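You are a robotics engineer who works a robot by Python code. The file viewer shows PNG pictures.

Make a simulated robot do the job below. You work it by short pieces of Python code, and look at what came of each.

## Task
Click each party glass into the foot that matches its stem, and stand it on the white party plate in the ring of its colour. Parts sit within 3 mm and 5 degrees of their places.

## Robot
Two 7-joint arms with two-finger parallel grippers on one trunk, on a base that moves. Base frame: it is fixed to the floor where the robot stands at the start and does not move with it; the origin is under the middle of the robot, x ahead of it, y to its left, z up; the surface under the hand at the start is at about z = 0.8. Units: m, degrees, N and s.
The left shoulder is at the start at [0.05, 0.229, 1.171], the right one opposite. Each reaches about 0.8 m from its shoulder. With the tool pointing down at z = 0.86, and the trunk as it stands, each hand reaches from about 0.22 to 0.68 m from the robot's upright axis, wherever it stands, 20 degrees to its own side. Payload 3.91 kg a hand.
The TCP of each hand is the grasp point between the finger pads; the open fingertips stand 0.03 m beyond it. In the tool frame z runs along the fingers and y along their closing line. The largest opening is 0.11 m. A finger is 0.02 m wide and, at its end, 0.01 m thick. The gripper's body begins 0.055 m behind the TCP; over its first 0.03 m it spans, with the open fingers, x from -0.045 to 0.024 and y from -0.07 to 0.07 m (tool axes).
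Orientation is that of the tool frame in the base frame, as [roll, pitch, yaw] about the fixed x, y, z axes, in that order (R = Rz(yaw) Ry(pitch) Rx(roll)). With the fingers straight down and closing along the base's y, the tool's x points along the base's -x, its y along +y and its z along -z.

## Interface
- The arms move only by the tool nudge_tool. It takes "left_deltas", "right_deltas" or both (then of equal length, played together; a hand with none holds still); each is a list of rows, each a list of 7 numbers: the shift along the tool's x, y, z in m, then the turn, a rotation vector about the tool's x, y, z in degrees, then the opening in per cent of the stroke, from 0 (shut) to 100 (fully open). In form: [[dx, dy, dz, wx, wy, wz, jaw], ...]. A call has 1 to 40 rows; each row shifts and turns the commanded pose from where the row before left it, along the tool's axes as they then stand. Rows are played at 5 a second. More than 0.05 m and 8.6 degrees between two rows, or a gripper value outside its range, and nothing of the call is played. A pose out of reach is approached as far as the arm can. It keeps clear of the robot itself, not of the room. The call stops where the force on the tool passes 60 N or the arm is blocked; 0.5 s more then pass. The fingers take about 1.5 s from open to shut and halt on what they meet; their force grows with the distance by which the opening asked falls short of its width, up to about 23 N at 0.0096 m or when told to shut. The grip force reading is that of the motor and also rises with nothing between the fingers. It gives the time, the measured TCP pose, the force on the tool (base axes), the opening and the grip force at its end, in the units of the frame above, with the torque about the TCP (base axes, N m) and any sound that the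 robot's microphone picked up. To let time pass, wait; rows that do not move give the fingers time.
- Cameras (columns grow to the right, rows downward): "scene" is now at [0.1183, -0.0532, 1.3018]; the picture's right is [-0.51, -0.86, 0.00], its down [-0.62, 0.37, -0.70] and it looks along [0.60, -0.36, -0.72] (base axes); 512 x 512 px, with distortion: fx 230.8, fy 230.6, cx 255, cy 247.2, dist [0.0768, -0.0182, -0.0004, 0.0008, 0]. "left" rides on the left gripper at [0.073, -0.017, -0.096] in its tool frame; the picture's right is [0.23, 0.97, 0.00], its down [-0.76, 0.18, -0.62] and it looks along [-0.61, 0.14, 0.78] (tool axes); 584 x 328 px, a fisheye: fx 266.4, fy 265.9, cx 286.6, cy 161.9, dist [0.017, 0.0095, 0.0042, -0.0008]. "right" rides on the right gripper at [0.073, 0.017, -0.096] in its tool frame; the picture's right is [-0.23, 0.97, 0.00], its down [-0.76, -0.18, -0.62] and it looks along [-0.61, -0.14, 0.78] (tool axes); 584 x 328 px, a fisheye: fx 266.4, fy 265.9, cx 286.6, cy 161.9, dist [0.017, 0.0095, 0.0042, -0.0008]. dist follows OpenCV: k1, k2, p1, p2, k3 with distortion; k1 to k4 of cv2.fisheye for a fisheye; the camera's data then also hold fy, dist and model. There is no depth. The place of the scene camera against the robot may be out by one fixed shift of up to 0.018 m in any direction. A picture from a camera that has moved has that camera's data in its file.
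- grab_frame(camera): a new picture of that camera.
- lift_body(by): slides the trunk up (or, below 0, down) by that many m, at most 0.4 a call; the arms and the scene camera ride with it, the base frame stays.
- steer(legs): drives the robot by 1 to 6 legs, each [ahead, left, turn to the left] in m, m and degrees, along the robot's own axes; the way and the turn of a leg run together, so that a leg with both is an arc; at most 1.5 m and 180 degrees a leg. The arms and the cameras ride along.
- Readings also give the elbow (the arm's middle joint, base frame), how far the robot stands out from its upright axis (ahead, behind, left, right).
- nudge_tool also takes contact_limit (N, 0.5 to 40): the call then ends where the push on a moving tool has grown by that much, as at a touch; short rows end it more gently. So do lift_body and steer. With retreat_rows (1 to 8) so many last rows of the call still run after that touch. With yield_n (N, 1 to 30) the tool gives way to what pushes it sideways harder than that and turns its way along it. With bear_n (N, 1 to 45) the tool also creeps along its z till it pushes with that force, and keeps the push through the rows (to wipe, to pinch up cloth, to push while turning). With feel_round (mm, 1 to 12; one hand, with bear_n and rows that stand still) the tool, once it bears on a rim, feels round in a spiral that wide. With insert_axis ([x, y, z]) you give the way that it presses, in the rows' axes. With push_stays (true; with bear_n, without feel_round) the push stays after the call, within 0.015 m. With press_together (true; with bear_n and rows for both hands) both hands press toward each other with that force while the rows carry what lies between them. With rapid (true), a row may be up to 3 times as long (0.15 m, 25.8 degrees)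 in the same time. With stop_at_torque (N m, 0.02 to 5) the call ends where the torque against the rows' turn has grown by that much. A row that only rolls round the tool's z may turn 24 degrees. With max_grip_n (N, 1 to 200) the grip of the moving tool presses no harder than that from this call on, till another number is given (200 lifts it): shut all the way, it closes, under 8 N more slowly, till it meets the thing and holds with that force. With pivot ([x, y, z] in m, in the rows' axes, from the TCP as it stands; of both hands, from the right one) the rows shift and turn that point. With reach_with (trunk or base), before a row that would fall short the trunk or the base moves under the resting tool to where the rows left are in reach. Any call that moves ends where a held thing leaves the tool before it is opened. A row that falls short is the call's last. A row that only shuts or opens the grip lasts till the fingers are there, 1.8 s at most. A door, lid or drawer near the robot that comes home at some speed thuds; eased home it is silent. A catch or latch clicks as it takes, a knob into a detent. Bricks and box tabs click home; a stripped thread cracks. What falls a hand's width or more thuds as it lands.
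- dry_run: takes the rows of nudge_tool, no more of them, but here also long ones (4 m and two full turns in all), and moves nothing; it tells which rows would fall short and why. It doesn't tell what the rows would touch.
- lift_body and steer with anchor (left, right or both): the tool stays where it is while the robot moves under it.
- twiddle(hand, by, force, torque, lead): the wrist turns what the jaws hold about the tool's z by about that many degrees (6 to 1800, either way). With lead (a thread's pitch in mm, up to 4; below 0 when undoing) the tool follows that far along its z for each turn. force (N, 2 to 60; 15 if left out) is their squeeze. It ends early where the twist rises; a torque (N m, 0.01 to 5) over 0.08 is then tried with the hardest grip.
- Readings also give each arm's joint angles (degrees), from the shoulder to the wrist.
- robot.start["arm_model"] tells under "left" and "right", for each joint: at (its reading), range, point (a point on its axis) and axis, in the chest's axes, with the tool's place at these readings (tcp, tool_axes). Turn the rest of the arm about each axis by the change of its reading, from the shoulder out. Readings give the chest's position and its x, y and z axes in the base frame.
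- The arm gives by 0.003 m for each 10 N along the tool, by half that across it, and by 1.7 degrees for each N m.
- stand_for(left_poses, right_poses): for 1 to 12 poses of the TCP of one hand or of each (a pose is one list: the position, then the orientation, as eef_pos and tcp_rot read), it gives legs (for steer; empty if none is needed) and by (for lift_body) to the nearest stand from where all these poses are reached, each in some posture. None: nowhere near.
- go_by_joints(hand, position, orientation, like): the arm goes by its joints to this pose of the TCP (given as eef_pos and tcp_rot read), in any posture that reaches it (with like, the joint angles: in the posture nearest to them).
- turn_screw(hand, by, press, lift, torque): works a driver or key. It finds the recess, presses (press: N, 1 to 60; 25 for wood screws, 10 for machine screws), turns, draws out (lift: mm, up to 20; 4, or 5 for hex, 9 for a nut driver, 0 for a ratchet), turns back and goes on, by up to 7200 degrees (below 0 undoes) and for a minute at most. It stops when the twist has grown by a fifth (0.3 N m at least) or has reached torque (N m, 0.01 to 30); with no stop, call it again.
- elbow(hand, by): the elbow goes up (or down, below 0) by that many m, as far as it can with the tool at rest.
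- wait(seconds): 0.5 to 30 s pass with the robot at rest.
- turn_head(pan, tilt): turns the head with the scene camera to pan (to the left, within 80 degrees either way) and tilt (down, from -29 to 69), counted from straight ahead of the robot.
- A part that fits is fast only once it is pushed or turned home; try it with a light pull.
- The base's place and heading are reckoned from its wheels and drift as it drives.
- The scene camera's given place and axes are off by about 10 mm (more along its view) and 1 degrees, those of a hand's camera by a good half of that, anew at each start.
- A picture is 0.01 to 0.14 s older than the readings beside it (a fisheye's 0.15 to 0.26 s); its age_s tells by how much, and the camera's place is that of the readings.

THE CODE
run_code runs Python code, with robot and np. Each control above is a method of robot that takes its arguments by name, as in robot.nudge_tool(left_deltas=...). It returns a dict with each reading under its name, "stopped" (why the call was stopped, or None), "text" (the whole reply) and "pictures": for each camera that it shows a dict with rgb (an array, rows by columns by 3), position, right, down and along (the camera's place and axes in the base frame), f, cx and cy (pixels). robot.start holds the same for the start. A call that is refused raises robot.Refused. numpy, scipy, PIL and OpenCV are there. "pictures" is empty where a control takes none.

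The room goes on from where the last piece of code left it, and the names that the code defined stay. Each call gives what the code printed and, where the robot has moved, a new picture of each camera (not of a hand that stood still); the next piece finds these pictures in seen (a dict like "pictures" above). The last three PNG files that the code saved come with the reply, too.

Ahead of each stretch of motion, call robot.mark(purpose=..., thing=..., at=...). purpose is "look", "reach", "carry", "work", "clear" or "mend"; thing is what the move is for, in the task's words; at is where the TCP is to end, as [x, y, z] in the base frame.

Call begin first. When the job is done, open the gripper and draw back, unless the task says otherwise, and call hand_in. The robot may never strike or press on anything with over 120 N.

Request:
begin()

```text
The code runs in /workdir/runs/start0.
clock: 0.0
left_eef_pos: [0.416, -0.0188, 1.0951]
left_tcp_rot: [-180.0, 0.0, -180.0]
left_wrist_force: [1.0, -0.1, 0.6]
left_ft_torque: [-0.01, -0.01, 0.01]
left_gripper_width: 0.11
left_grasp_force: 0.0
left_joint angles: [102.8, 11.5, -84.7, 90.9, -77.3, 97.5, -99.1]
left_elbow: [0.3502, 0.271, 1.2385]
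right_eef_pos: [0.3111, -0.3664, 1.1072]
right_tcp_rot: [179.9, -0.1, 180.0]
right_wrist_force: [0.0, 0.4, -0.3]
right_ft_torque: [0.02, 0.02, 0.0]
right_gripper_width: 0.1101
right_grasp_force: 0.0
right_joint angles: [65.0, 83.2, -36.5, 124.2, -75.4, 115.2, -137.1]
right_elbow: [0.1009, -0.5355, 1.165]
trunk travel left (down, up): [-0.391, 0.112]
robot x, y, heading: [0.0018, 0.0027, 0.2]
stands out: [0.461, 0.295, 0.326, 0.601]
chest position: [0.0009, -0.0003, 1.1702]
chest axes: [[1.0, 0.0, 0.0], [0.0, 1.0, 0.0], [0.0, 0.0, 1.0]]
head pan, tilt: [-30.9, 45.8]
at 0 s; pictures: scene, right, left
```

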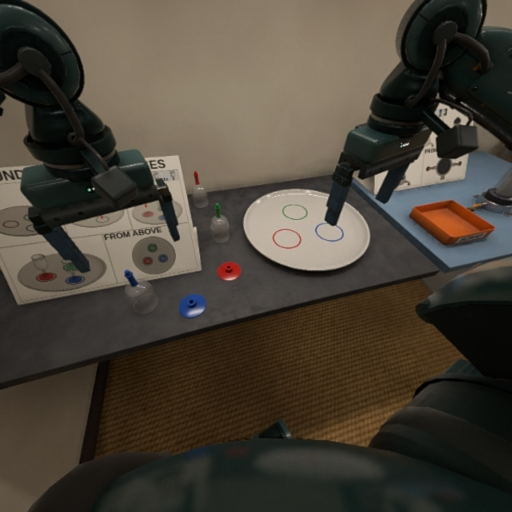

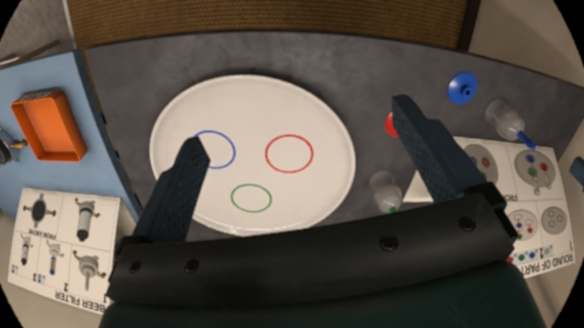

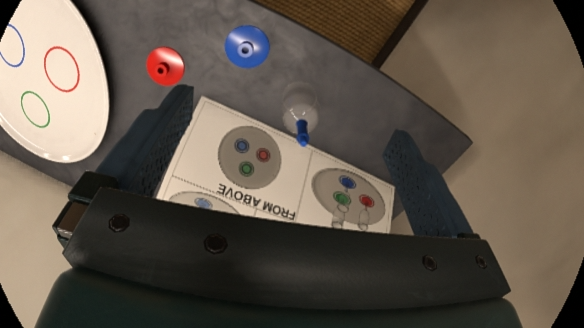

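```python
from PIL import Image
import cv2
print(robot.start.keys())
P=robot.start['pictures']
for k,v in P.items():
    print(k,{a:(b if a!='rgb' else b.shape) for a,b in v.items()})
def save(rgb,name,box=None,s=3):
    im=Image.fromarray(rgb)
    if box: im=im.crop(box)
    im=im.resize((int(im.width*s),int(im.height*s)),Image.BICUBIC); im.save(name)
save(P['scene']['rgb'],'a.png',(0,140,260,340),5)
save(P['left']['rgb'],'b.png',(120,0,430,250),4)
save(P['right']['rgb'],'c.png',(350,50,584,290),5)
print(robot.start['arm_model'])
```

```text
dict_keys(['stopped', 'text', 'clock', 'left_eef_pos', 'left_tcp_rot', 'left_wrist_force', 'left_ft_torque', 'left_gripper_width', 'left_grasp_force', 'left_joint angles', 'left_elbow', 'right_eef_pos', 'right_tcp_rot', 'right_wrist_force', 'right_ft_torque', 'right_gripper_width', 'right_grasp_force', 'right_joint angles', 'right_elbow', 'trunk travel left (down, up)', 'robot x, y, heading', 'stands out', 'chest position', 'chest axes', 'head pan, tilt', 'pictures', 'arm_model'])
scene {'position': array([ 0.1183, -0.0532,  1.3018]), 'right': array([-0.5131, -0.8584,  0.    ]), 'down': array([-0.6155,  0.3679, -0.697 ]), 'along': array([ 0.5982, -0.3576, -0.7171]), 'f': 230.8, 'cx': 255.0, 'cy': 247.2, 'fy': 230.6, 'dist': array([ 0.0768, -0.0182, -0.0004,  0.0008,  0.    ]), 'model': 'radial', 'age_s': 0.037, 'rgb': (512, 512, 3)}
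right {'position': array([ 0.2386, -0.3493,  1.2023]), 'right': array([0.2291, 0.9734, 0.001 ]), 'down': array([ 0.7613, -0.1797,  0.6231]), 'along': array([ 0.6066, -0.142 , -0.7822]), 'f': 266.4, 'cx': 286.6, 'cy': 161.9, 'fy': 265.9, 'dist': array([ 0.017 ,  0.0095,  0.0042, -0.0008]), 'model': 'fisheye', 'age_s': 0.242, 'rgb': (328, 584, 3)}
left {'position': array([ 0.3445, -0.0341,  1.1899]), 'right': array([-2.260e-01,  9.741e-01,  7.000e-04]), 'down': array([0.7617, 0.1763, 0.6235]), 'along': array([ 0.6072,  0.1414, -0.7819]), 'f': 266.4, 'cx': 286.6, 'cy': 161.9, 'fy': 265.9, 'dist': array([ 0.017 ,  0.0095,  0.0042, -0.0008]), 'model': 'fisheye', 'age_s': 0.252, 'rgb': (328, 584, 3)}
{'left': {'at': [102.77, 11.47, -84.67, 90.92, -77.25, 97.52, -99.12], 'range': [[-66.0, 170.0], [-23.0, 147.0], [-147.0, 147.0], [2.0, 144.0], [-164.0, 164.0], [-115.0, 115.0], [-172.0, 172.0]], 'point': [[0.05, 0.1646, 0.0], [0.05, 0.229, 0.0], [0.1389, 0.2475, 0.0201], [0.3497, 0.2711, 0.0698], [0.384, 0.1808, 0.0868], [0.4161, -0.0188, 0.1135], [0.4161, -0.0189, 0.0585]], 'axis': [[0.0, -1.0, 0.0], [-0.221, 0.0, 0.9753], [-0.9558, -0.1989, -0.2166], [0.2381, -0.0911, -0.967], [-0.1573, 0.9788, -0.1309], [0.9873, 0.1586, 0.0], [0.0, 0.0001, 1.0]], 'slides': [False, False, False, False, False, False, False], 'tcp': [0.4161, -0.0189, -0.0765], 'tool_axes': [[-1.0, 0.0, 0.0], [0.0, 1.0, -0.0001], [0.0, -0.0001, -1.0]]}, 'right': {'at': [65.03, 83.16, -36.47, 124.19, -75.42, 115.16, -137.07], 'range': [[-66.0, 170.0], [-23.0, 147.0], [-147.0, 147.0], [2.0, 144.0], [-164.0, 164.0], [-115.0, 115.0], [-172.0, 172.0]], 'point': [[0.05, -0.1646, 0.0], [0.05, -0.229, 0.0], [0.06, -0.3213, -0.0047], [0.1009, -0.5354, -0.006], [0.1762, -0.4918, 0.0394], [0.3114, -0.3661, 0.1261], [0.3114,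 -0.3661, 0.0711]], 'axis': [[0.0, -1.0, 0.0], [-0.4221, 0.0, -0.9065], [0.1079, -0.9929, -0.0503], [-0.4729, -0.0957, 0.8759], [0.6627, 0.6165, 0.4252], [-0.681, 0.7322, -0.0003], [0.0002, -0.0002, -1.0]], 'slides': [False, False, False, False, False, False, False], 'tcp': [0.3114, -0.3661, -0.0639], 'tool_axes': [[-1.0, 0.0001, -0.0002], [0.0001, 1.0, -0.0002], [0.0002, -0.0002, -1.0]]}}
at 0 s; pictures: a.png, b.png, c.png
```

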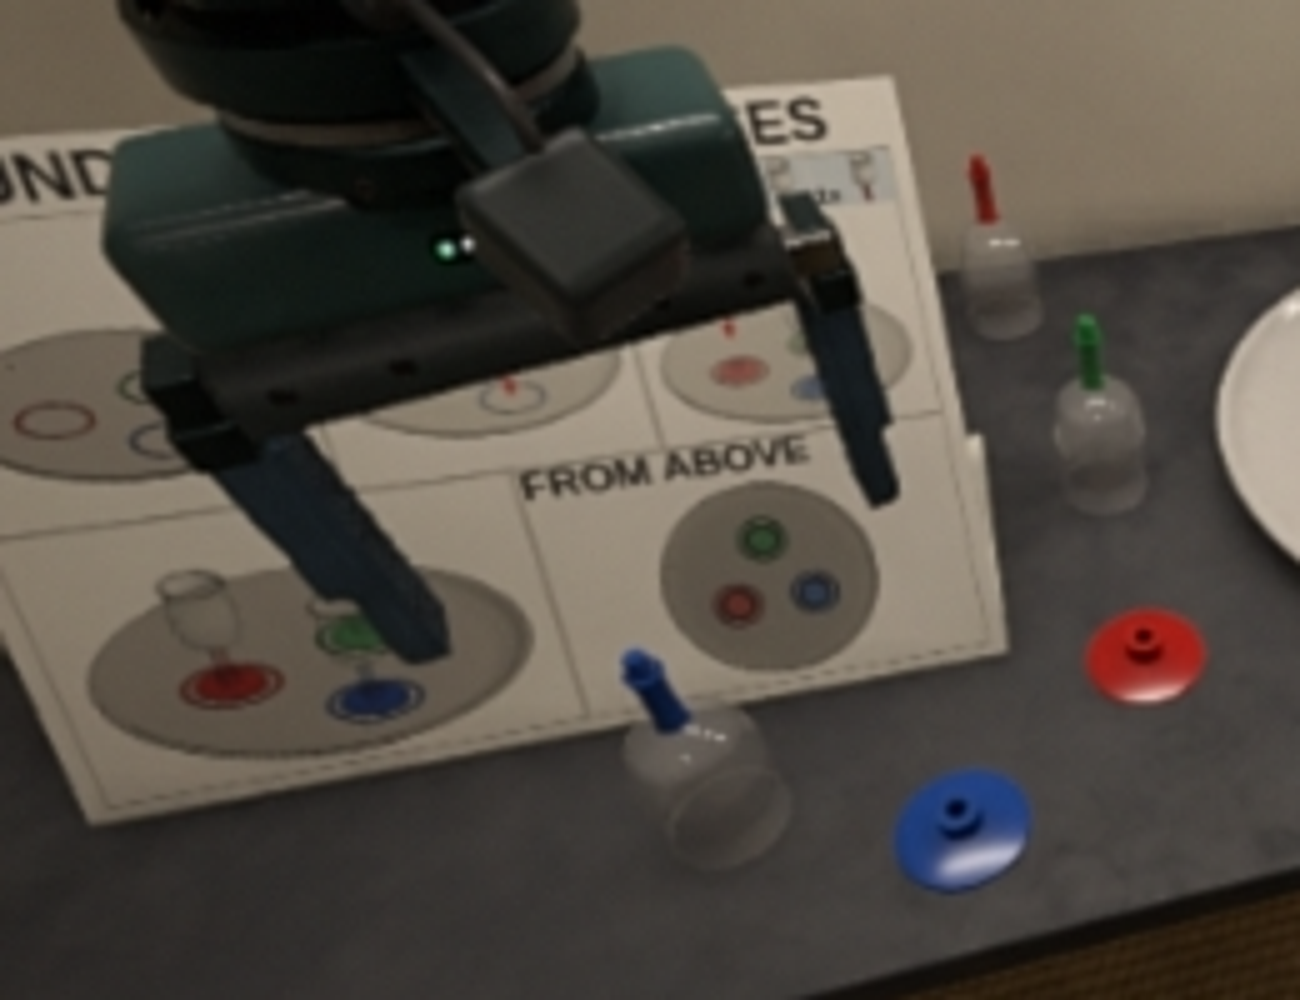

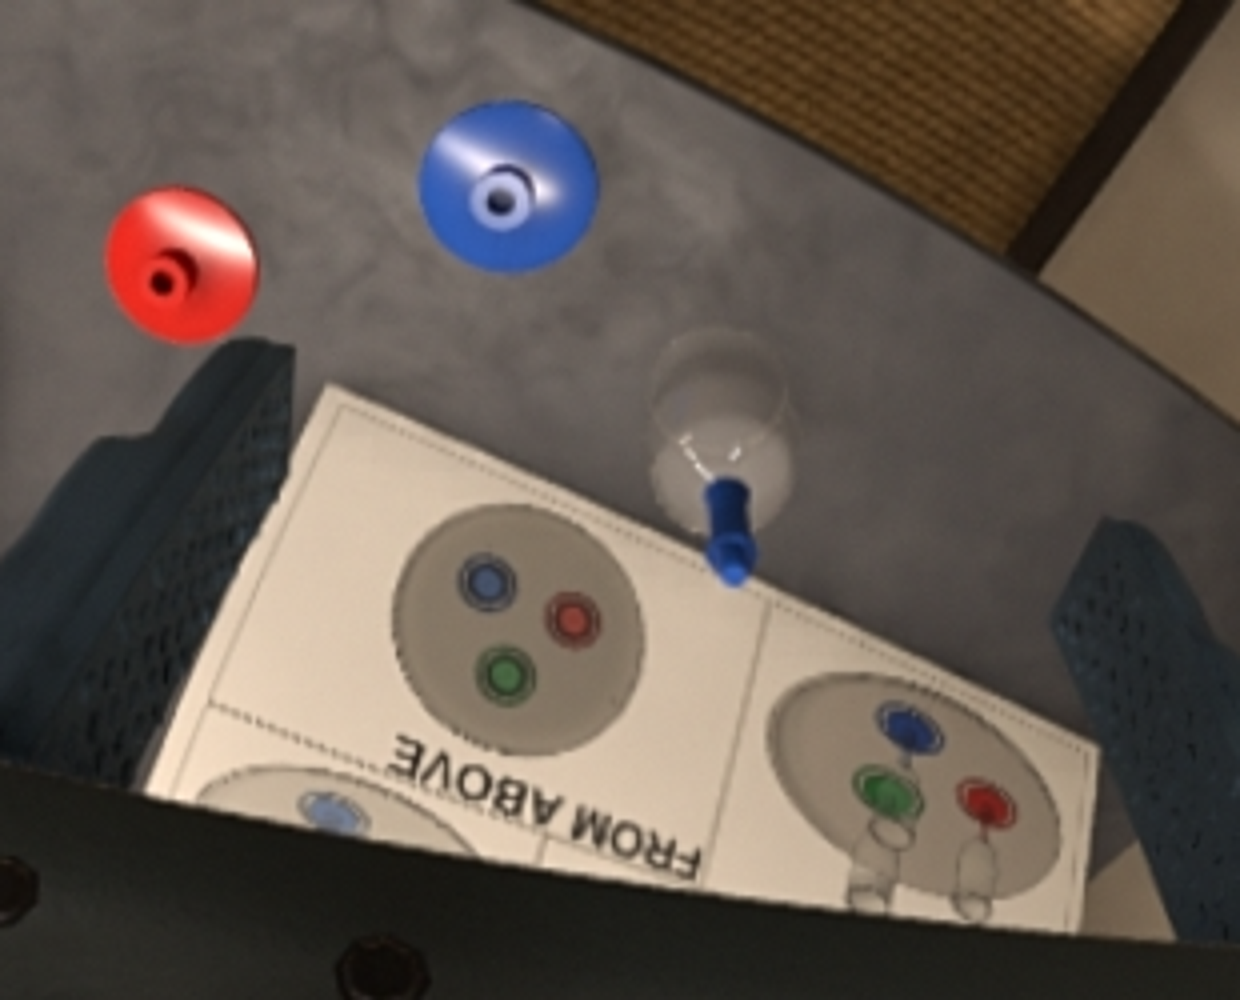

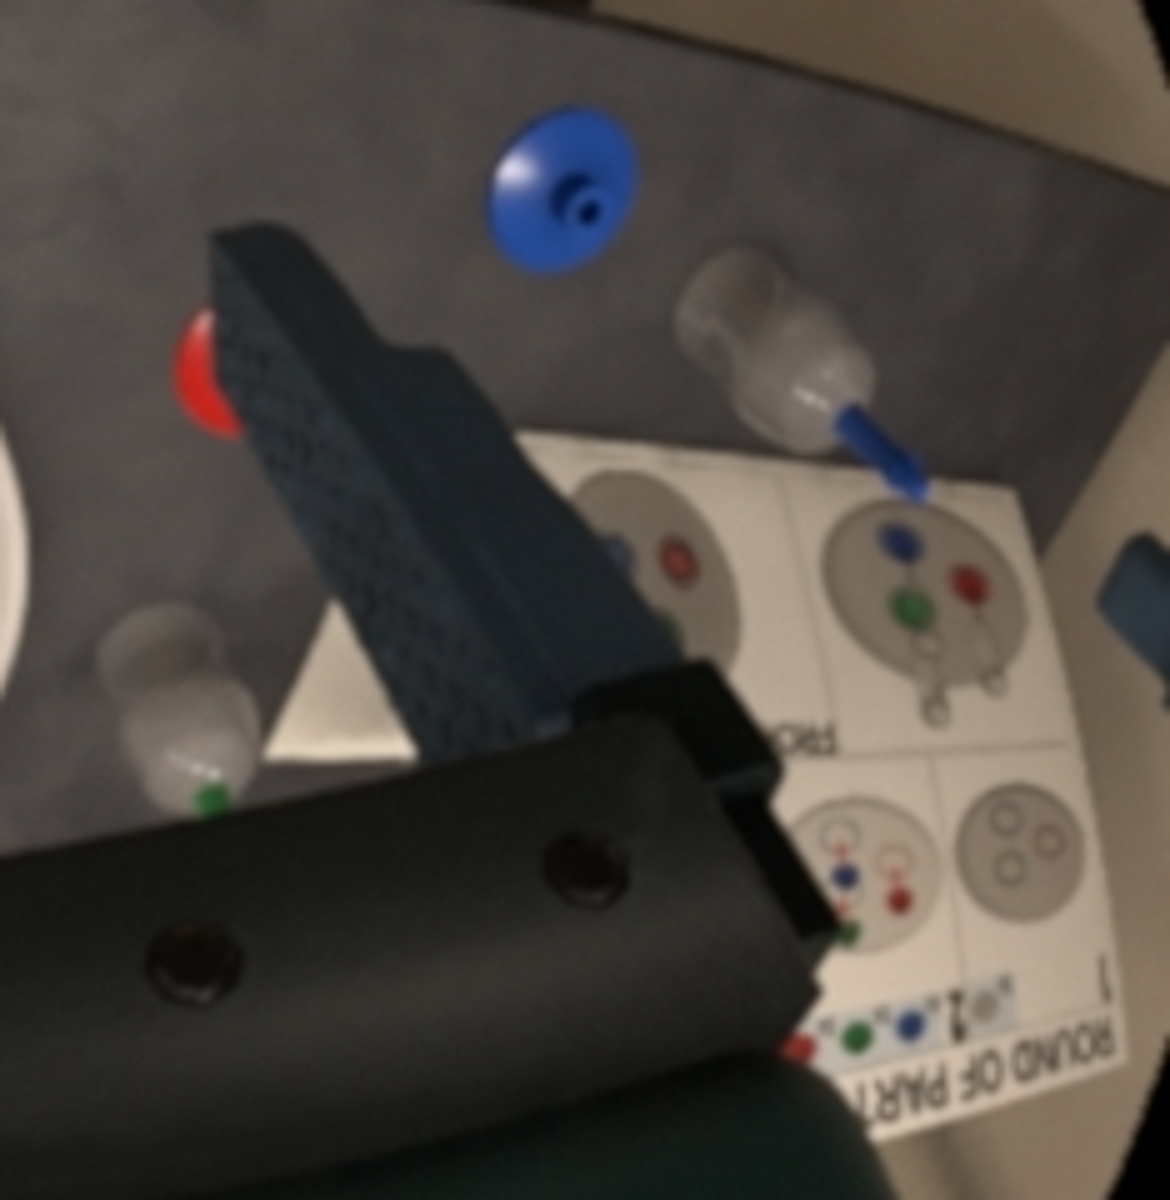

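```python
from scipy.spatial.transform import Rotation as Rot
def ray(p,u,v):
    K=np.array([[p['f'],0,p['cx']],[0,p['fy'],p['cy']],[0,0,1]],float)
    pt=np.array([[[u,v]]],float)
    if p['model']=='fisheye': n=cv2.fisheye.undistortPoints(pt,K,np.array(p['dist'],float)).ravel()
    else: n=cv2.undistortPoints(pt,K,np.array(p['dist'],float)).ravel()
    d=n[0]*np.array(p['right'])+n[1]*np.array(p['down'])+np.array(p['along'])
    return np.array(p['position']),d/np.linalg.norm(d)
def onz(p,u,v,z):
    o,d=ray(p,u,v); return o+d*(z-o[2])/d[2]
def proj(p,X):
    X=np.atleast_2d(X)-np.array(p['position'])
    c=np.stack([X@p['right'],X@p['down'],X@p['along']],1)
    K=np.array([[p['f'],0,p['cx']],[0,p['fy'],p['cy']],[0,0,1]],float)
    if p['model']=='fisheye':
        r=np.hypot(c[:,0],c[:,1]); th=np.arctan2(r,c[:,2]); k=p['dist']
        td=th*(1+k[0]*th**2+k[1]*th**4+k[2]*th**6+k[3]*th**8)
        s=td/np.maximum(r,1e-12)
        return np.stack([p['cx']+p['f']*c[:,0]*s,p['cy']+p['fy']*c[:,1]*s],1)
    return cv2.projectPoints(c,np.zeros(3),np.zeros(3),K,np.array(p['dist'],float))[0].reshape(-1,2)
def tri(obs):
    A=np.zeros((3,3));b=np.zeros(3);rs=[]
    for p,u,v in obs:
        o,d=ray(p,u,v);M=np.eye(3)-np.outer(d,d);A+=M;b+=M@o;rs.append((o,M))
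    X=np.linalg.solve(A,b)
    return X,[round(float(np.linalg.norm(M@(X-o))),4) for o,M in rs]
np.set_printoptions(precision=4,suppress=True)
S,L,R=P['scene'],P['left'],P['right']
def sa(x,y): return (S,x/5-.4,140+y/5-.4)
def lb(x,y): return (L,120+x/4-.375,y/4-.375)
def rc(x,y): return (R,350+x/5-.4,50+y/5-.4)
print('blue hole',tri([sa(956,808),lb(500,200),rc(588,211)]), tri([lb(500,200),rc(588,211)]))
print('red hole',tri([sa(1143,636),lb(162,282)]))
print('blue tip',tri([sa(636,657),lb(735,572),rc(921,495)]),tri([lb(735,572),rc(921,495)]))
print('blue stem base',tri([sa(674,720),lb(727,490),rc(850,420)]))
print('green stem base',tri([sa(1094,383),rc(211,798)]))
print('red ring',tri([(S,287,238),(L,61.5,69),(R,289,153.5)]))
print('green ring',tri([(S,295,212),(L,35,109),(R,251,197.5)]))
print('blue ring',tri([(S,329.5,232),(R,213,149.5)]))
for n,(x,y) in dict(redrim=(1005,315),greenrim=(1103,485),bluerim=(728,815),cardR=(1005,652),cardL=(92,825)).items():
    print(n,onz(*sa(x,y),0.8))
for uv in [(0,384),(439,270),(352,178),(210,191)]: print(uv,onz(S,*uv,0.8))
save(S['rgb'],'a.png',(230,90,512,300),5)
save(R['rgb'],'b.png',(0,20,300,320),4)
```

```text
blue hole (array([ 0.4515, -0.0714,  0.8163]), [0.0033, 0.0018, 0.0041]) (array([ 0.4525, -0.0707,  0.818 ]), [0.0026, 0.0026])
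red hole (array([ 0.5053, -0.1993,  0.8071]), [0.0016, 0.0016])
blue tip (array([0.5163, 0.0221, 0.9251]), [0.0071, 0.0045, 0.0052]) (array([0.5204, 0.0264, 0.9245]), [0.003, 0.003])
blue stem base (array([0.5141, 0.0218, 0.8818]), [0.0055, 0.0038, 0.005])
green stem base (array([ 0.6398, -0.2379,  0.8813]), [0.005, 0.005])
red ring (array([ 0.5239, -0.4123,  0.8037]), [0.0057, 0.0021, 0.0043])
green ring (array([ 0.6198, -0.5177,  0.8045]), [0.0079, 0.004, 0.0041])
blue ring (array([ 0.4892, -0.5578,  0.7874]), [0.0064, 0.0064])
redrim [ 0.8381 -0.2487  0.8   ]
greenrim [ 0.6337 -0.2328  0.8   ]
bluerim [0.5126 0.0209 0.8   ]
cardR [ 0.5385 -0.1298  0.8   ]
cardL [0.6602 0.2678 0.8   ]
(0, 384) [0.476  0.2807 0.8   ]
(439, 270) [ 0.2122 -0.6808  0.8   ]
(352, 178) [ 0.6749 -0.8565  0.8   ]
(210, 191) [ 0.8928 -0.3097  0.8   ]
at 0 s; pictures: a.png, b.png
```

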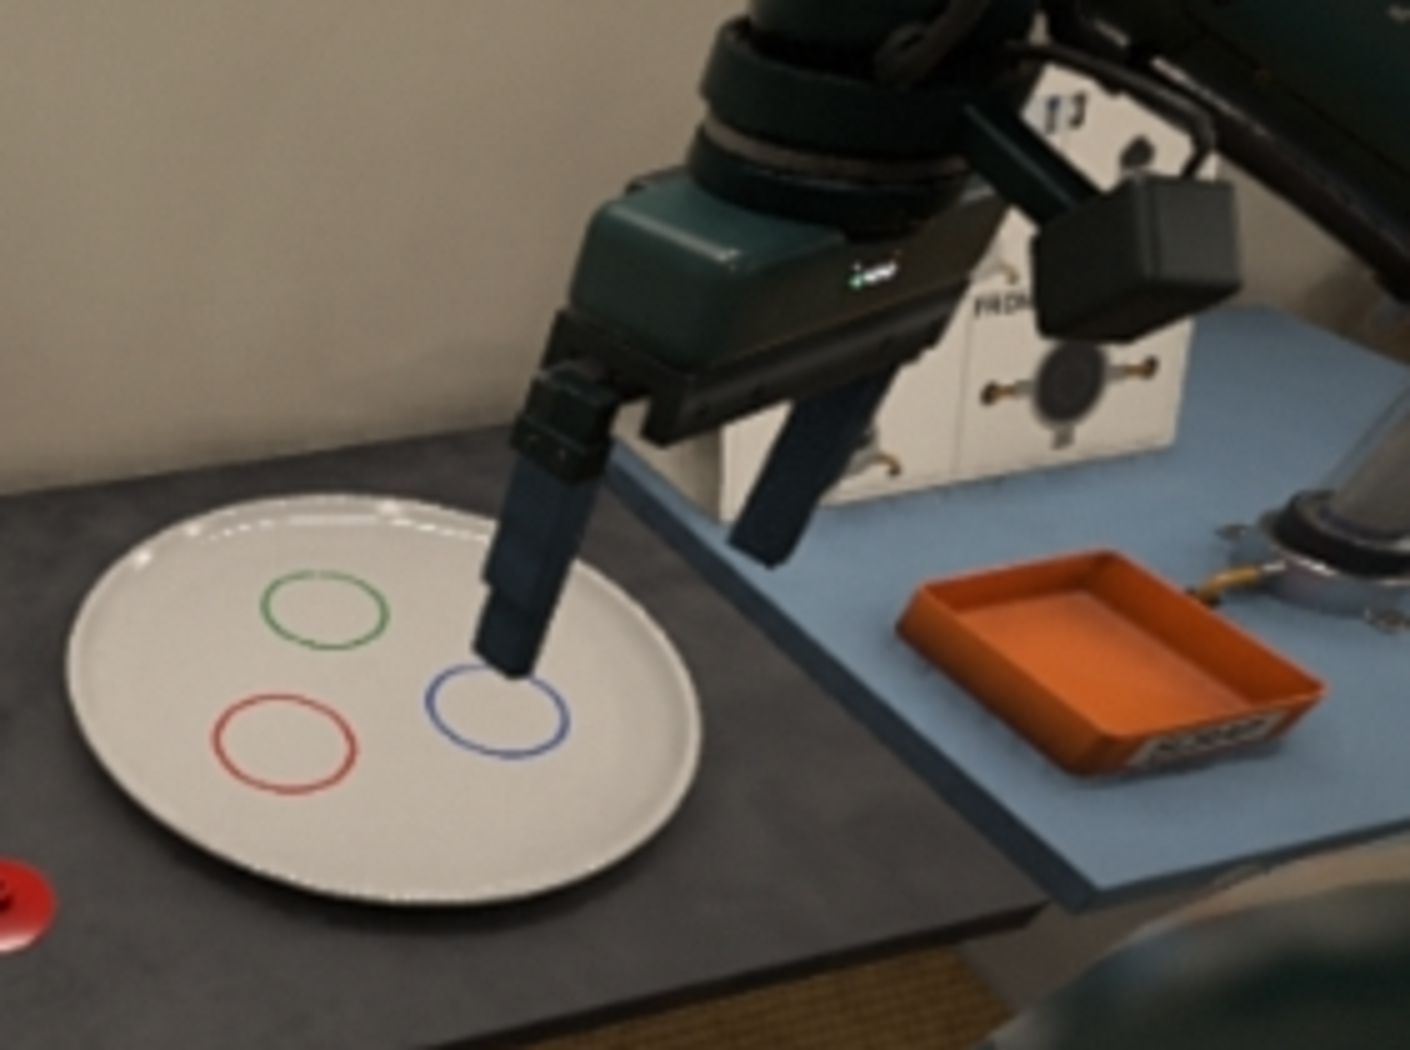

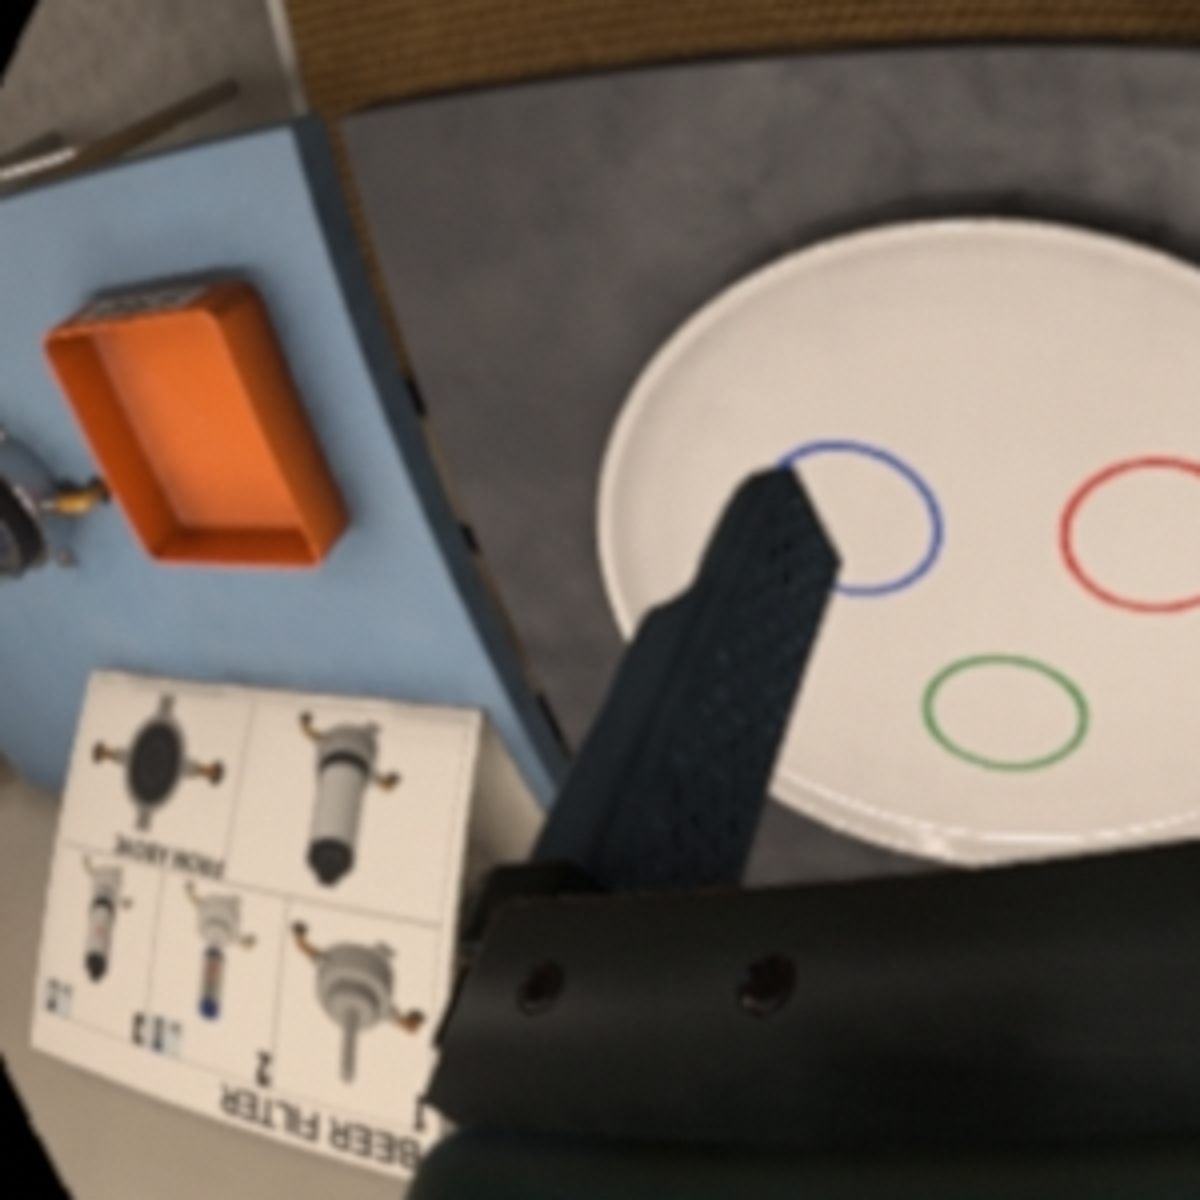

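```python
# table edge
E=[onz(*sa(1300,868),0.8),onz(*sa(800,995),0.8),onz(S,230+1045/5,90+903/5,0.8),onz(S,0,383,0.8)]
print(np.array(E))
E2=[onz(*lb(520,0),0.8),onz(*lb(1030,280),0.8),onz(L,472,141,0.8),onz(R,340/4,20+120/4,0.8),onz(R,1100/4,20+45/4,0.8),onz(*rc(1170,200),0.8)]
print(np.array(E2))
A=np.array(E+E2); k=np.polyfit(A[:,1],A[:,0],1); print(k,np.degrees(np.arctan(k[0])))
ang=-np.arctan(k[0]); U=np.array([np.cos(ang),np.sin(ang),0]); V=np.array([-np.sin(ang),np.cos(ang),0]); Z=np.array([0,0,1.])
def uv(X): X=np.array(X); return np.array([X@U,X@V,X[2]])
def xy(u,v,z): return u*U+v*V+z*Z
for e in E+E2: print(uv(e))
print('card bottom',uv(onz(*sa(1005,652),0.8)),uv(onz(*sa(92,825),0.8)),uv(onz(*lb(330,384),0.8)),uv(onz(*lb(1100,746),0.8)),uv(onz(*rc(1015,487),0.8)))
def onv(ob,v):
    o,d=ray(*ob); return o+d*(v-o@V)/(d@V)
for v in (0.01,0.02,0.03): print('top right',uv(onv(sa(892,76),v)))
for v in (0.43,0.44,0.45): print('top left',uv(onv(rc(1122,1060),v)))
print('base corner',uv(onz(*sa(980,436),0.8)),uv(onz(*rc(266,757),0.8)))
print('far edge',uv(onz(*sa(1300,225),0.8)),uv(onz(*sa(945,270),0.8)),uv(onz(S,230+510/5,90+425/5,0.8)))
print('base thing',onz(S,275,425,0.15),onz(S,275,425,0.3))
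print(robot.stand_for(left_poses=[[0.84,-0.25,0.91,180,0,180]]))
print(robot.stand_for(right_poses=[[0.84,-0.25,0.91,180,0,180]]))
```

```text
[[ 0.3446 -0.2011  0.8   ]
 [ 0.4064  0.0143  0.8   ]
 [ 0.211  -0.6788  0.8   ]
 [ 0.4781  0.2809  0.8   ]]
[[ 0.3804 -0.0777  0.8   ]
 [ 0.436   0.1322  0.8   ]
 [ 0.507   0.3972  0.8   ]
 [ 0.2234 -0.7099  0.8   ]
 [ 0.3073 -0.3826  0.8   ]
 [ 0.4975  0.331   0.8   ]]
[0.2668 0.403 ] 14.940679786726717
[ 0.3848 -0.1055  0.8   ]
[0.389  0.1186 0.8   ]
[ 0.3789 -0.6014  0.8   ]
[0.3895 0.3946 0.8   ]
[0.3875 0.023  0.8   ]
[0.3872 0.2401 0.8   ]
[0.3874 0.5145 0.8   ]
[ 0.3989 -0.6283  0.8   ]
[ 0.3956 -0.2904  0.8   ]
[0.3953 0.448  0.8   ]
card bottom [0.5538 0.0135 0.8   ] [0.5688 0.4289 0.8   ] [0.5583 0.0153 0.8   ] [0.5661 0.4381 0.8   ] [0.5695 0.4415 0.8   ]
top right [0.8135 0.01   1.0073]
top right [1.0354 0.02   0.912 ]
top right [1.2572 0.03   0.8167]
top left [0.7223 0.43   1.0596]
top left [0.728  0.44   1.0575]
top left [0.7337 0.45   1.0555]
base corner [0.741  0.0079 0.8   ] [0.7515 0.0126 0.8   ]
far edge [ 0.9351 -0.2708  0.8   ] [0.9457 0.0129 0.8   ] [ 0.9198 -0.588   0.8   ]
base thing [ 0.2094 -0.198   0.15  ] [ 0.1975 -0.1791  0.3   ]
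{'stopped': None, 'text': 'legs: [[0.15, -0.15, 0.0], [0.0, 0.0, -60.0]]\nby: 0.0', 'legs': [[0.15, -0.15, 0.0], [0.0, 0.0, -60.0]], 'by': 0.0, 'pictures': {}}
{'stopped': None, 'text': 'legs: [[0.15, -0.075, 0.0], [0.0, 0.0, 60.0]]\nby: 0.0', 'legs': [[0.15, -0.075, 0.0], [0.0, 0.0, 60.0]], 'by': 0.0, 'pictures': {}}
at 0 s; pictures: scene
```

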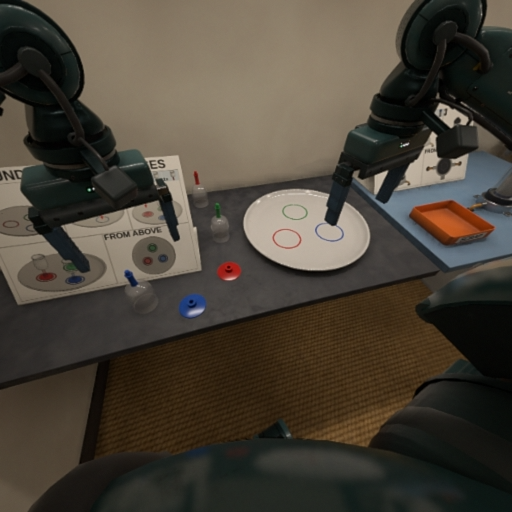

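```python
from scipy.spatial.transform import Slerp
from scipy.optimize import least_squares
st=dict(robot.start)
def Rm(rpy): return Rot.from_euler('xyz',rpy,degrees=True).as_matrix()
def rpy(Rr): return Rot.from_matrix(Rr).as_euler('xyz',degrees=True)
def rv(ax,deg): ax=np.array(ax,float); return Rot.from_rotvec(ax/np.linalg.norm(ax)*np.radians(deg)).as_matrix()
DOWN=np.diag([-1.,1,-1])
def pose(h,s=None):
    s=s or st; return np.array(s[h+'_eef_pos'],float),Rm(s[h+'_tcp_rot'])
jaw={'left':100.,'right':100.}
def dense(p0,R0,wps,blend=0.04):
    # polyline of poses, corners rounded; returns dense samples with a cost parameter in rows
    ps=[p0]+[np.array(w[0],float) for w in wps]; Rs=[R0]+[w[1] for w in wps]
    c=[0]
    for i in range(len(wps)):
        c.append(c[-1]+max(np.linalg.norm(ps[i+1]-ps[i])/0.05,np.degrees(Rot.from_matrix(Rs[i].T@Rs[i+1]).magnitude())/8.6,1e-4))
    c=np.array(c); t=np.linspace(0,c[-1],401)
    Pp=np.stack([np.interp(t,c,[p[k] for p in ps]) for k in range(3)],1)
    Q=Slerp(c,Rot.from_matrix(Rs))(t).as_quat()
    for i in range(1,len(Q)):
        if Q[i]@Q[i-1]<0: Q[i]*=-1
    if len(wps)>1 and blend>0:
        w=int(min(100,max(1,blend/0.05/c[-1]*400)))
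        def sm(A):
            B=np.concatenate([2*A[0]-A[w:0:-1],A,2*A[-1]-A[-2:-w-2:-1]])
            k=np.ones(2*w+1)/(2*w+1)
            return np.stack([np.convolve(B[:,j],k,'valid') for j in range(A.shape[1])],1)
        Pp=sm(Pp);Q=sm(Q)
    return c[-1],Pp,Q
def prof(n,a=0.25):
    t=np.linspace(0,1,2001); v=np.minimum(1,np.minimum(t,1-t)/a); s=np.cumsum(v); s=(s-s[0])/(s[-1]-s[0])
    return np.interp(np.arange(n+1)/n,t,s)
def plan(paths,jaws=None,speed=0.8,n=None,blend=0.04,start=None,jspan=(0,1)):
    D={h:dense(*(start[h] if start else pose(h)),w,blend) for h,w in paths.items()}
    if n is None: n=max(2,int(np.ceil(max(d[0] for d in D.values())/0.75/speed)))
    n=min(n,40); s=prof(n); out={}; poses={}
    for h,(c,Pp,Q) in D.items():
        g=np.linspace(0,1,401)
        p=np.stack([np.interp(s,g,Pp[:,k]) for k in range(3)],1)
        Rr=Rot.from_quat(np.stack([np.interp(s,g,Q[:,k]) for k in range(4)],1)).as_matrix()
        j1=(jaws or {}).get(h,jaw[h]); rows=[]
        for i in range(n):
            f=np.clip(((i+1)/n-jspan[0])/(jspan[1]-jspan[0]),0,1)
            rows.append([*map(float,Rr[i].T@(p[i+1]-p[i])),*map(float,np.degrees(Rot.from_matrix(Rr[i].T@Rr[i+1]).as_rotvec())),float(jaw[h]+(j1-jaw[h])*f)])
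        out[h+'_deltas']=rows; poses[h]=(p,Rr)
    plan.poses=poses
    return out
LOG=[dict(robot.start)]
def upd(r,quiet=False):
    st.update({k:v for k,v in r.items()}); LOG.append(dict(st))
    if not quiet: print(r['text'])
    return r
def play(rows,quiet=False,**kw):
    r=robot.nudge_tool(**rows,**kw)
    for h in ('left','right'):
        if h+'_deltas' in rows: jaw[h]=rows[h+'_deltas'][-1][6]
    return upd(r,quiet)
AM=robot.start['arm_model']
def fk(h,q):
    m=AM[h]; Rr=np.eye(3); t=np.zeros(3); pts=[]
    for i in range(7):
        p=np.array(m['point'][i]); pts.append(Rr@p+t)
        Ri=rv(m['axis'][i],q[i]-m['at'][i]); t=t+Rr@(p-Ri@p); Rr=Rr@Ri
    return Rr@np.array(m['tcp'])+t, Rr@np.array(m['tool_axes']).T, np.array(pts)
HL=rv([1,0,0],-90)@DOWN; HR=rv([1,0,0],90)@DOWN
print(HL,HR)
rows=plan({'left':[([0.514,0.024,0.92],DOWN),([0.50,0.024,1.02],DOWN),([0.42,-0.02,1.08],HL)]},speed=0.95)
print(len(rows['left_deltas']),robot.dry_run(**rows)['text'])
rows=plan({'right':[([0.42,-0.2,1.08],HR),([0.42,-0.09,1.08],HR),([0.452,-0.071,0.92],DOWN)]},speed=0.95)
print(len(rows['right_deltas']),robot.dry_run(**rows))
```

```text
[[-1.  0.  0.]
 [ 0.  0. -1.]
 [ 0. -1. -0.]] [[-1.  0.  0.]
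 [ 0.  0.  1.]
 [ 0.  1. -0.]]
24 every row is in reach
33 {'stopped': None, 'text': 'right hand would fall short: row 28, 29, 30, 31 (row 28: the arm would meet the other arm; short by 0.011 m and 5.0 degrees; the last pose is in reach with the trunk moved by 0.1 m; with reach_with the robot looks for a place from which the rows are in reach)', 'right hand would fall short': 'row 28, 29, 30, 31 (row 28: the arm would meet the other arm; short by 0.011 m and 5.0 degrees; the last pose is in reach with the trunk moved by 0.1 m; with reach_with the robot looks for a place from which the rows are in reach)', 'pictures': {}}
at 0 s; pictures: scene
```

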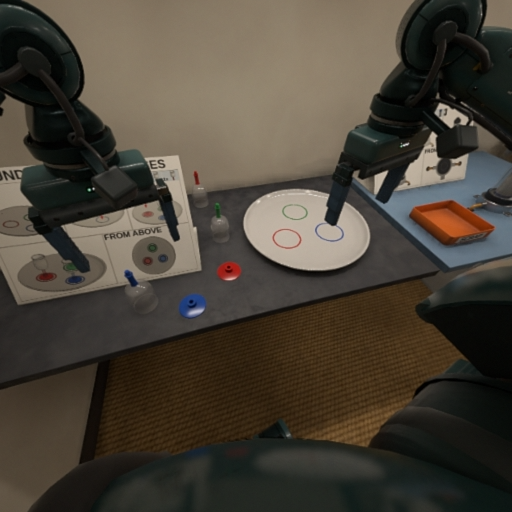

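```python
for gap in (0.09,0.075,0.06):
    rows=plan({'left':[([0.514,0.024,0.92],DOWN),([0.50,0.024,1.02],DOWN),([0.42,-0.02,1.06],HL)],
           'right':[([0.42,-0.2,1.06],HR),([0.42,-0.02-gap,1.06],HR)]},speed=0.95)
    print(gap,robot.dry_run(**rows)['text'])
def grab(cam,n=6):
    fr=[robot.grab_frame(camera=cam)['pictures'][cam] for i in range(n)]
    p=dict(fr[-1]); p['rgbf']=np.mean([f['rgb'].astype(np.float32) for f in fr],0); p['rgb']=np.clip(p['rgbf']+.5,0,255).astype(np.uint8)
    if cam!='scene': p['tcp']=pose(cam)
    return p
S0,L0,R0=grab('scene'),grab('left'),grab('right')
def crop(p,name,c,half,s=8,gain=1.0,pts=None):
    hx,hy=(half,half) if np.isscalar(half) else half
    x0,y0=int(c[0]-hx),int(c[1]-hy)
    M=np.array([[s,0,-x0*s],[0,s,-y0*s]],float)
    im=cv2.warpAffine(p.get('rgbf',p['rgb'].astype(np.float32)),M,(int(2*hx*s),int(2*hy*s)),flags=cv2.INTER_CUBIC)
    im=np.clip(im*gain,0,255).astype(np.uint8)
    if pts is not None:
        for q in np.atleast_2d(pts): cv2.circle(im,(int(round((q[0]-x0)*s)),int(round((q[1]-y0)*s))),1,(255,255,0),-1)
    Image.fromarray(im).save(name); print(name,'origin',x0,y0,'scale',s)
crop(L0,'a.png',(300,115),45,10,1.5)
crop(S0,'b.png',(210,208),45,10,1.8)
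crop(R0,'c.png',(510,125),40,10,1.5)
```

```text
0.09 every row is in reach
0.075 every row is in reach
0.06 every row is in reach
a.png origin 255 70 scale 10
b.png origin 165 163 scale 10
c.png origin 470 85 scale 10
at 0 s; pictures: scene, a.png, b.png, c.png
```

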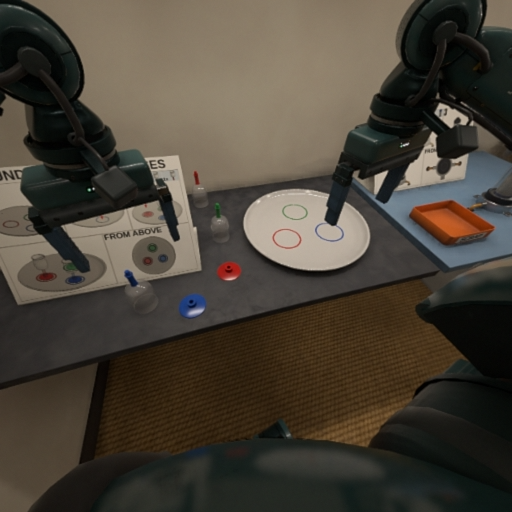

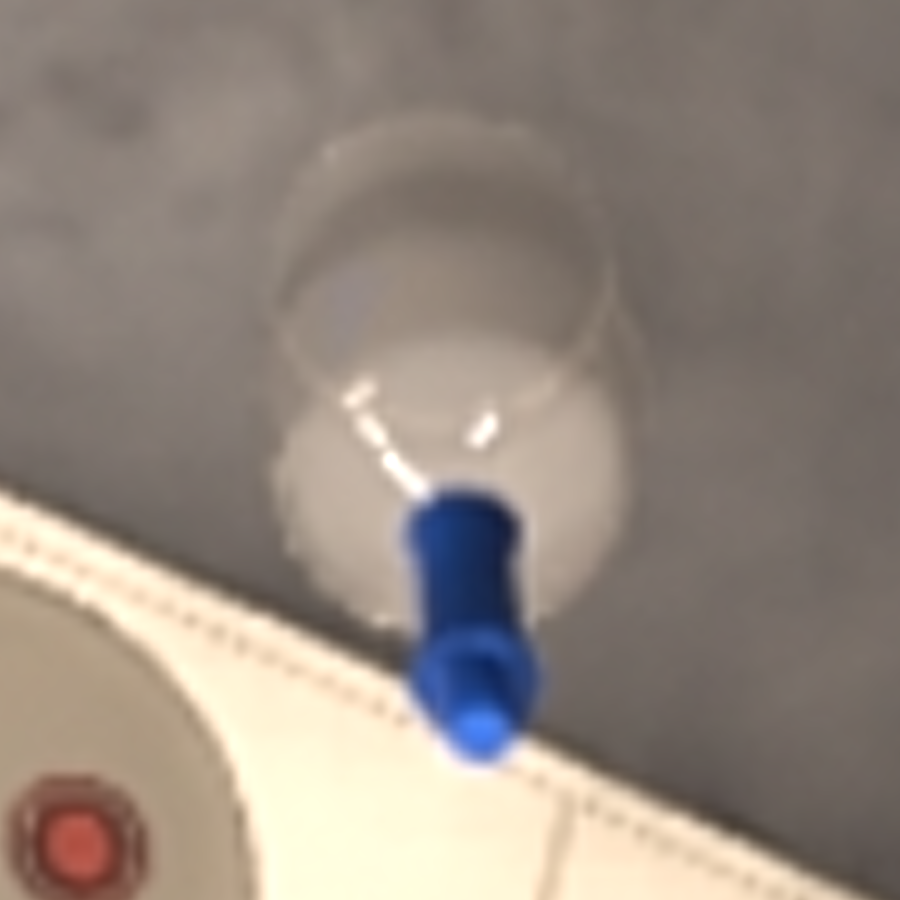

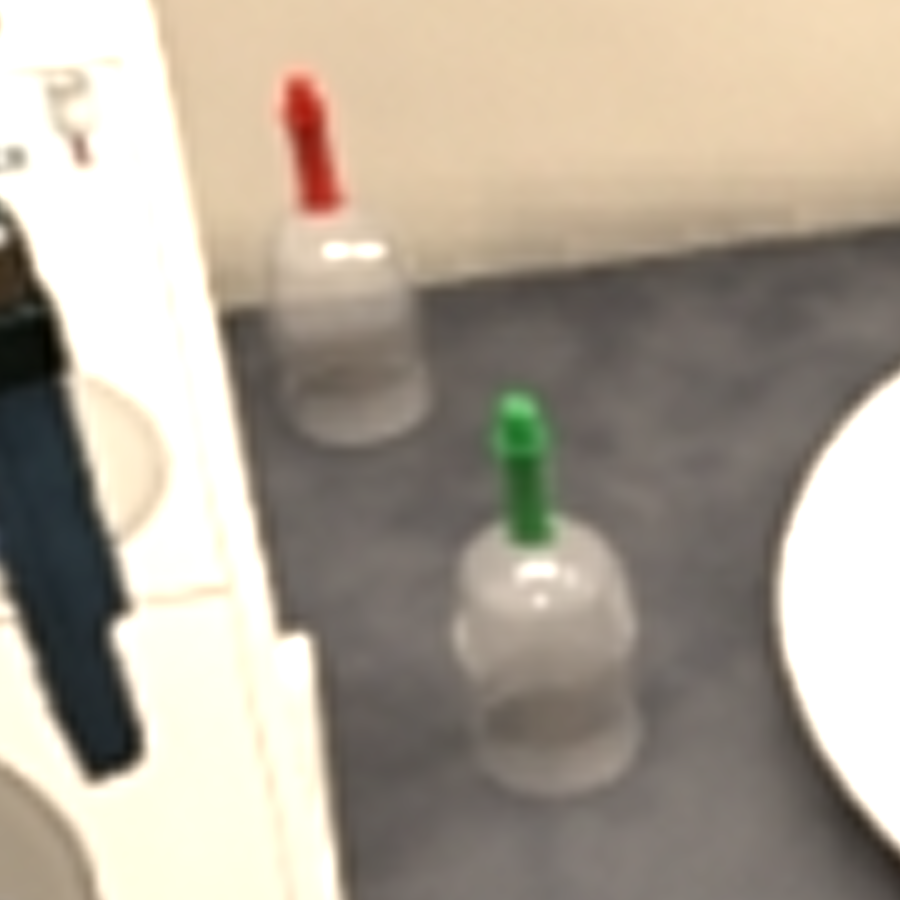

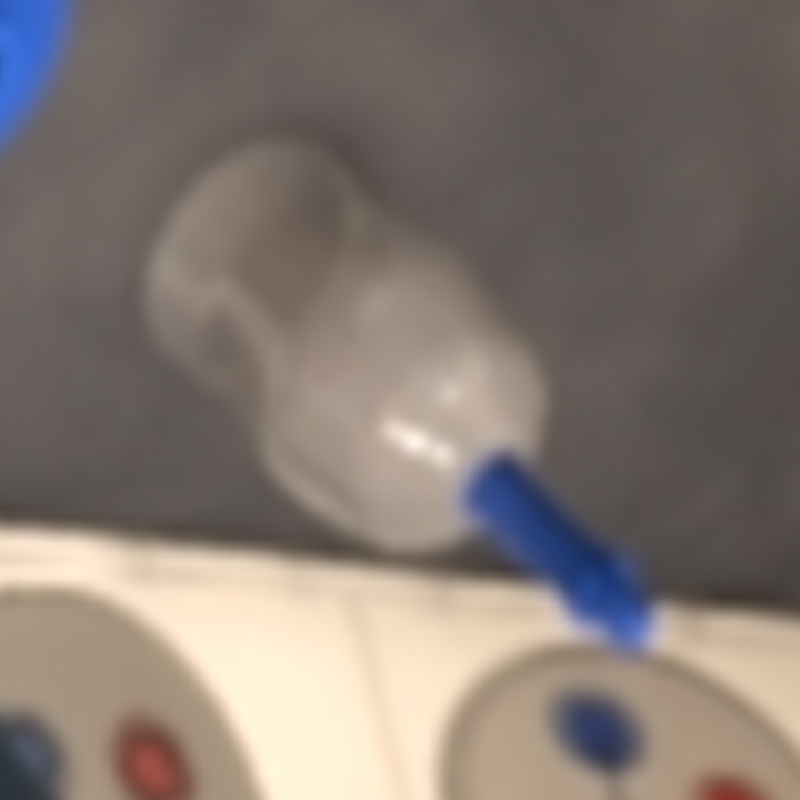

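```python
robot.mark(purpose='reach',thing='blue party glass',at=[0.514,0.023,0.92])
r=play(plan({'left':[([0.513,0.023,0.98],DOWN)]},{'left':40},speed=0.6))
L1=grab('left'); S1=grab('scene')
print({k:v for k,v in L1.items() if 'rgb' not in k})
crop(L1,'a.png',(290,130),(130,110),5,1.3)
```

```text
clock: 1.8
left_eef_pos: [0.5136, 0.0226, 0.9811]
left_tcp_rot: [-179.7, -0.1, 179.9]
left_wrist_force: [-0.1, -0.3, 0.2]
left_ft_torque: [0.0, 0.01, -0.02]
left_gripper_width: 0.0447
left_grasp_force: 0.0
left_joint angles: [91.3, 12.9, -92.2, 75.2, -88.1, 88.3, -117.8]
left_elbow: [0.3578, 0.2782, 1.177]
right_eef_pos: [0.3111, -0.3664, 1.1071]
right_tcp_rot: [179.9, -0.1, 180.0]
right_wrist_force: [0.1, 0.3, 0.6]
right_ft_torque: [0.0, 0.0, 0.0]
right_gripper_width: 0.1101
right_grasp_force: 0.0
right_joint angles: [65.0, 83.2, -36.5, 124.2, -75.4, 115.2, -137.1]
right_elbow: [0.1009, -0.5355, 1.165]
left joints allow a turn about the tool's z of: [50.0, -290.0]
trunk travel left (down, up): [-0.391, 0.112]
robot x, y, heading: [0.0018, 0.0027, 0.2]
stands out: [0.56, 0.295, 0.34, 0.601]
chest position: [0.0009, -0.0003, 1.1702]
chest axes: [[1.0, 0.0, -0.0001], [0.0, 1.0, 0.0], [0.0001, 0.0, 1.0]]
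head pan, tilt: [-30.9, 45.8]
{'position': array([0.4426, 0.0073, 1.0758]), 'right': array([-0.2272,  0.9738, -0.0039]), 'down': array([0.7628, 0.1804, 0.621 ]), 'along': array([ 0.6055,  0.1381, -0.7838]), 'f': 266.4, 'cx': 286.6, 'cy': 161.9, 'fy': 265.9, 'dist': array([ 0.017 ,  0.0095,  0.0042, -0.0008]), 'model': 'fisheye', 'age_s': 0.253, 'tcp': (array([0.5136, 0.0226, 0.9811]), array([[-1.    ,  0.0017, -0.0018],
       [ 0.0017,  1.    , -0.0052],
       [ 0.0017, -0.0052, -1.    ]]))}
a.png origin 160 20 scale 5
at 2 s; pictures: scene, left, a.png
```

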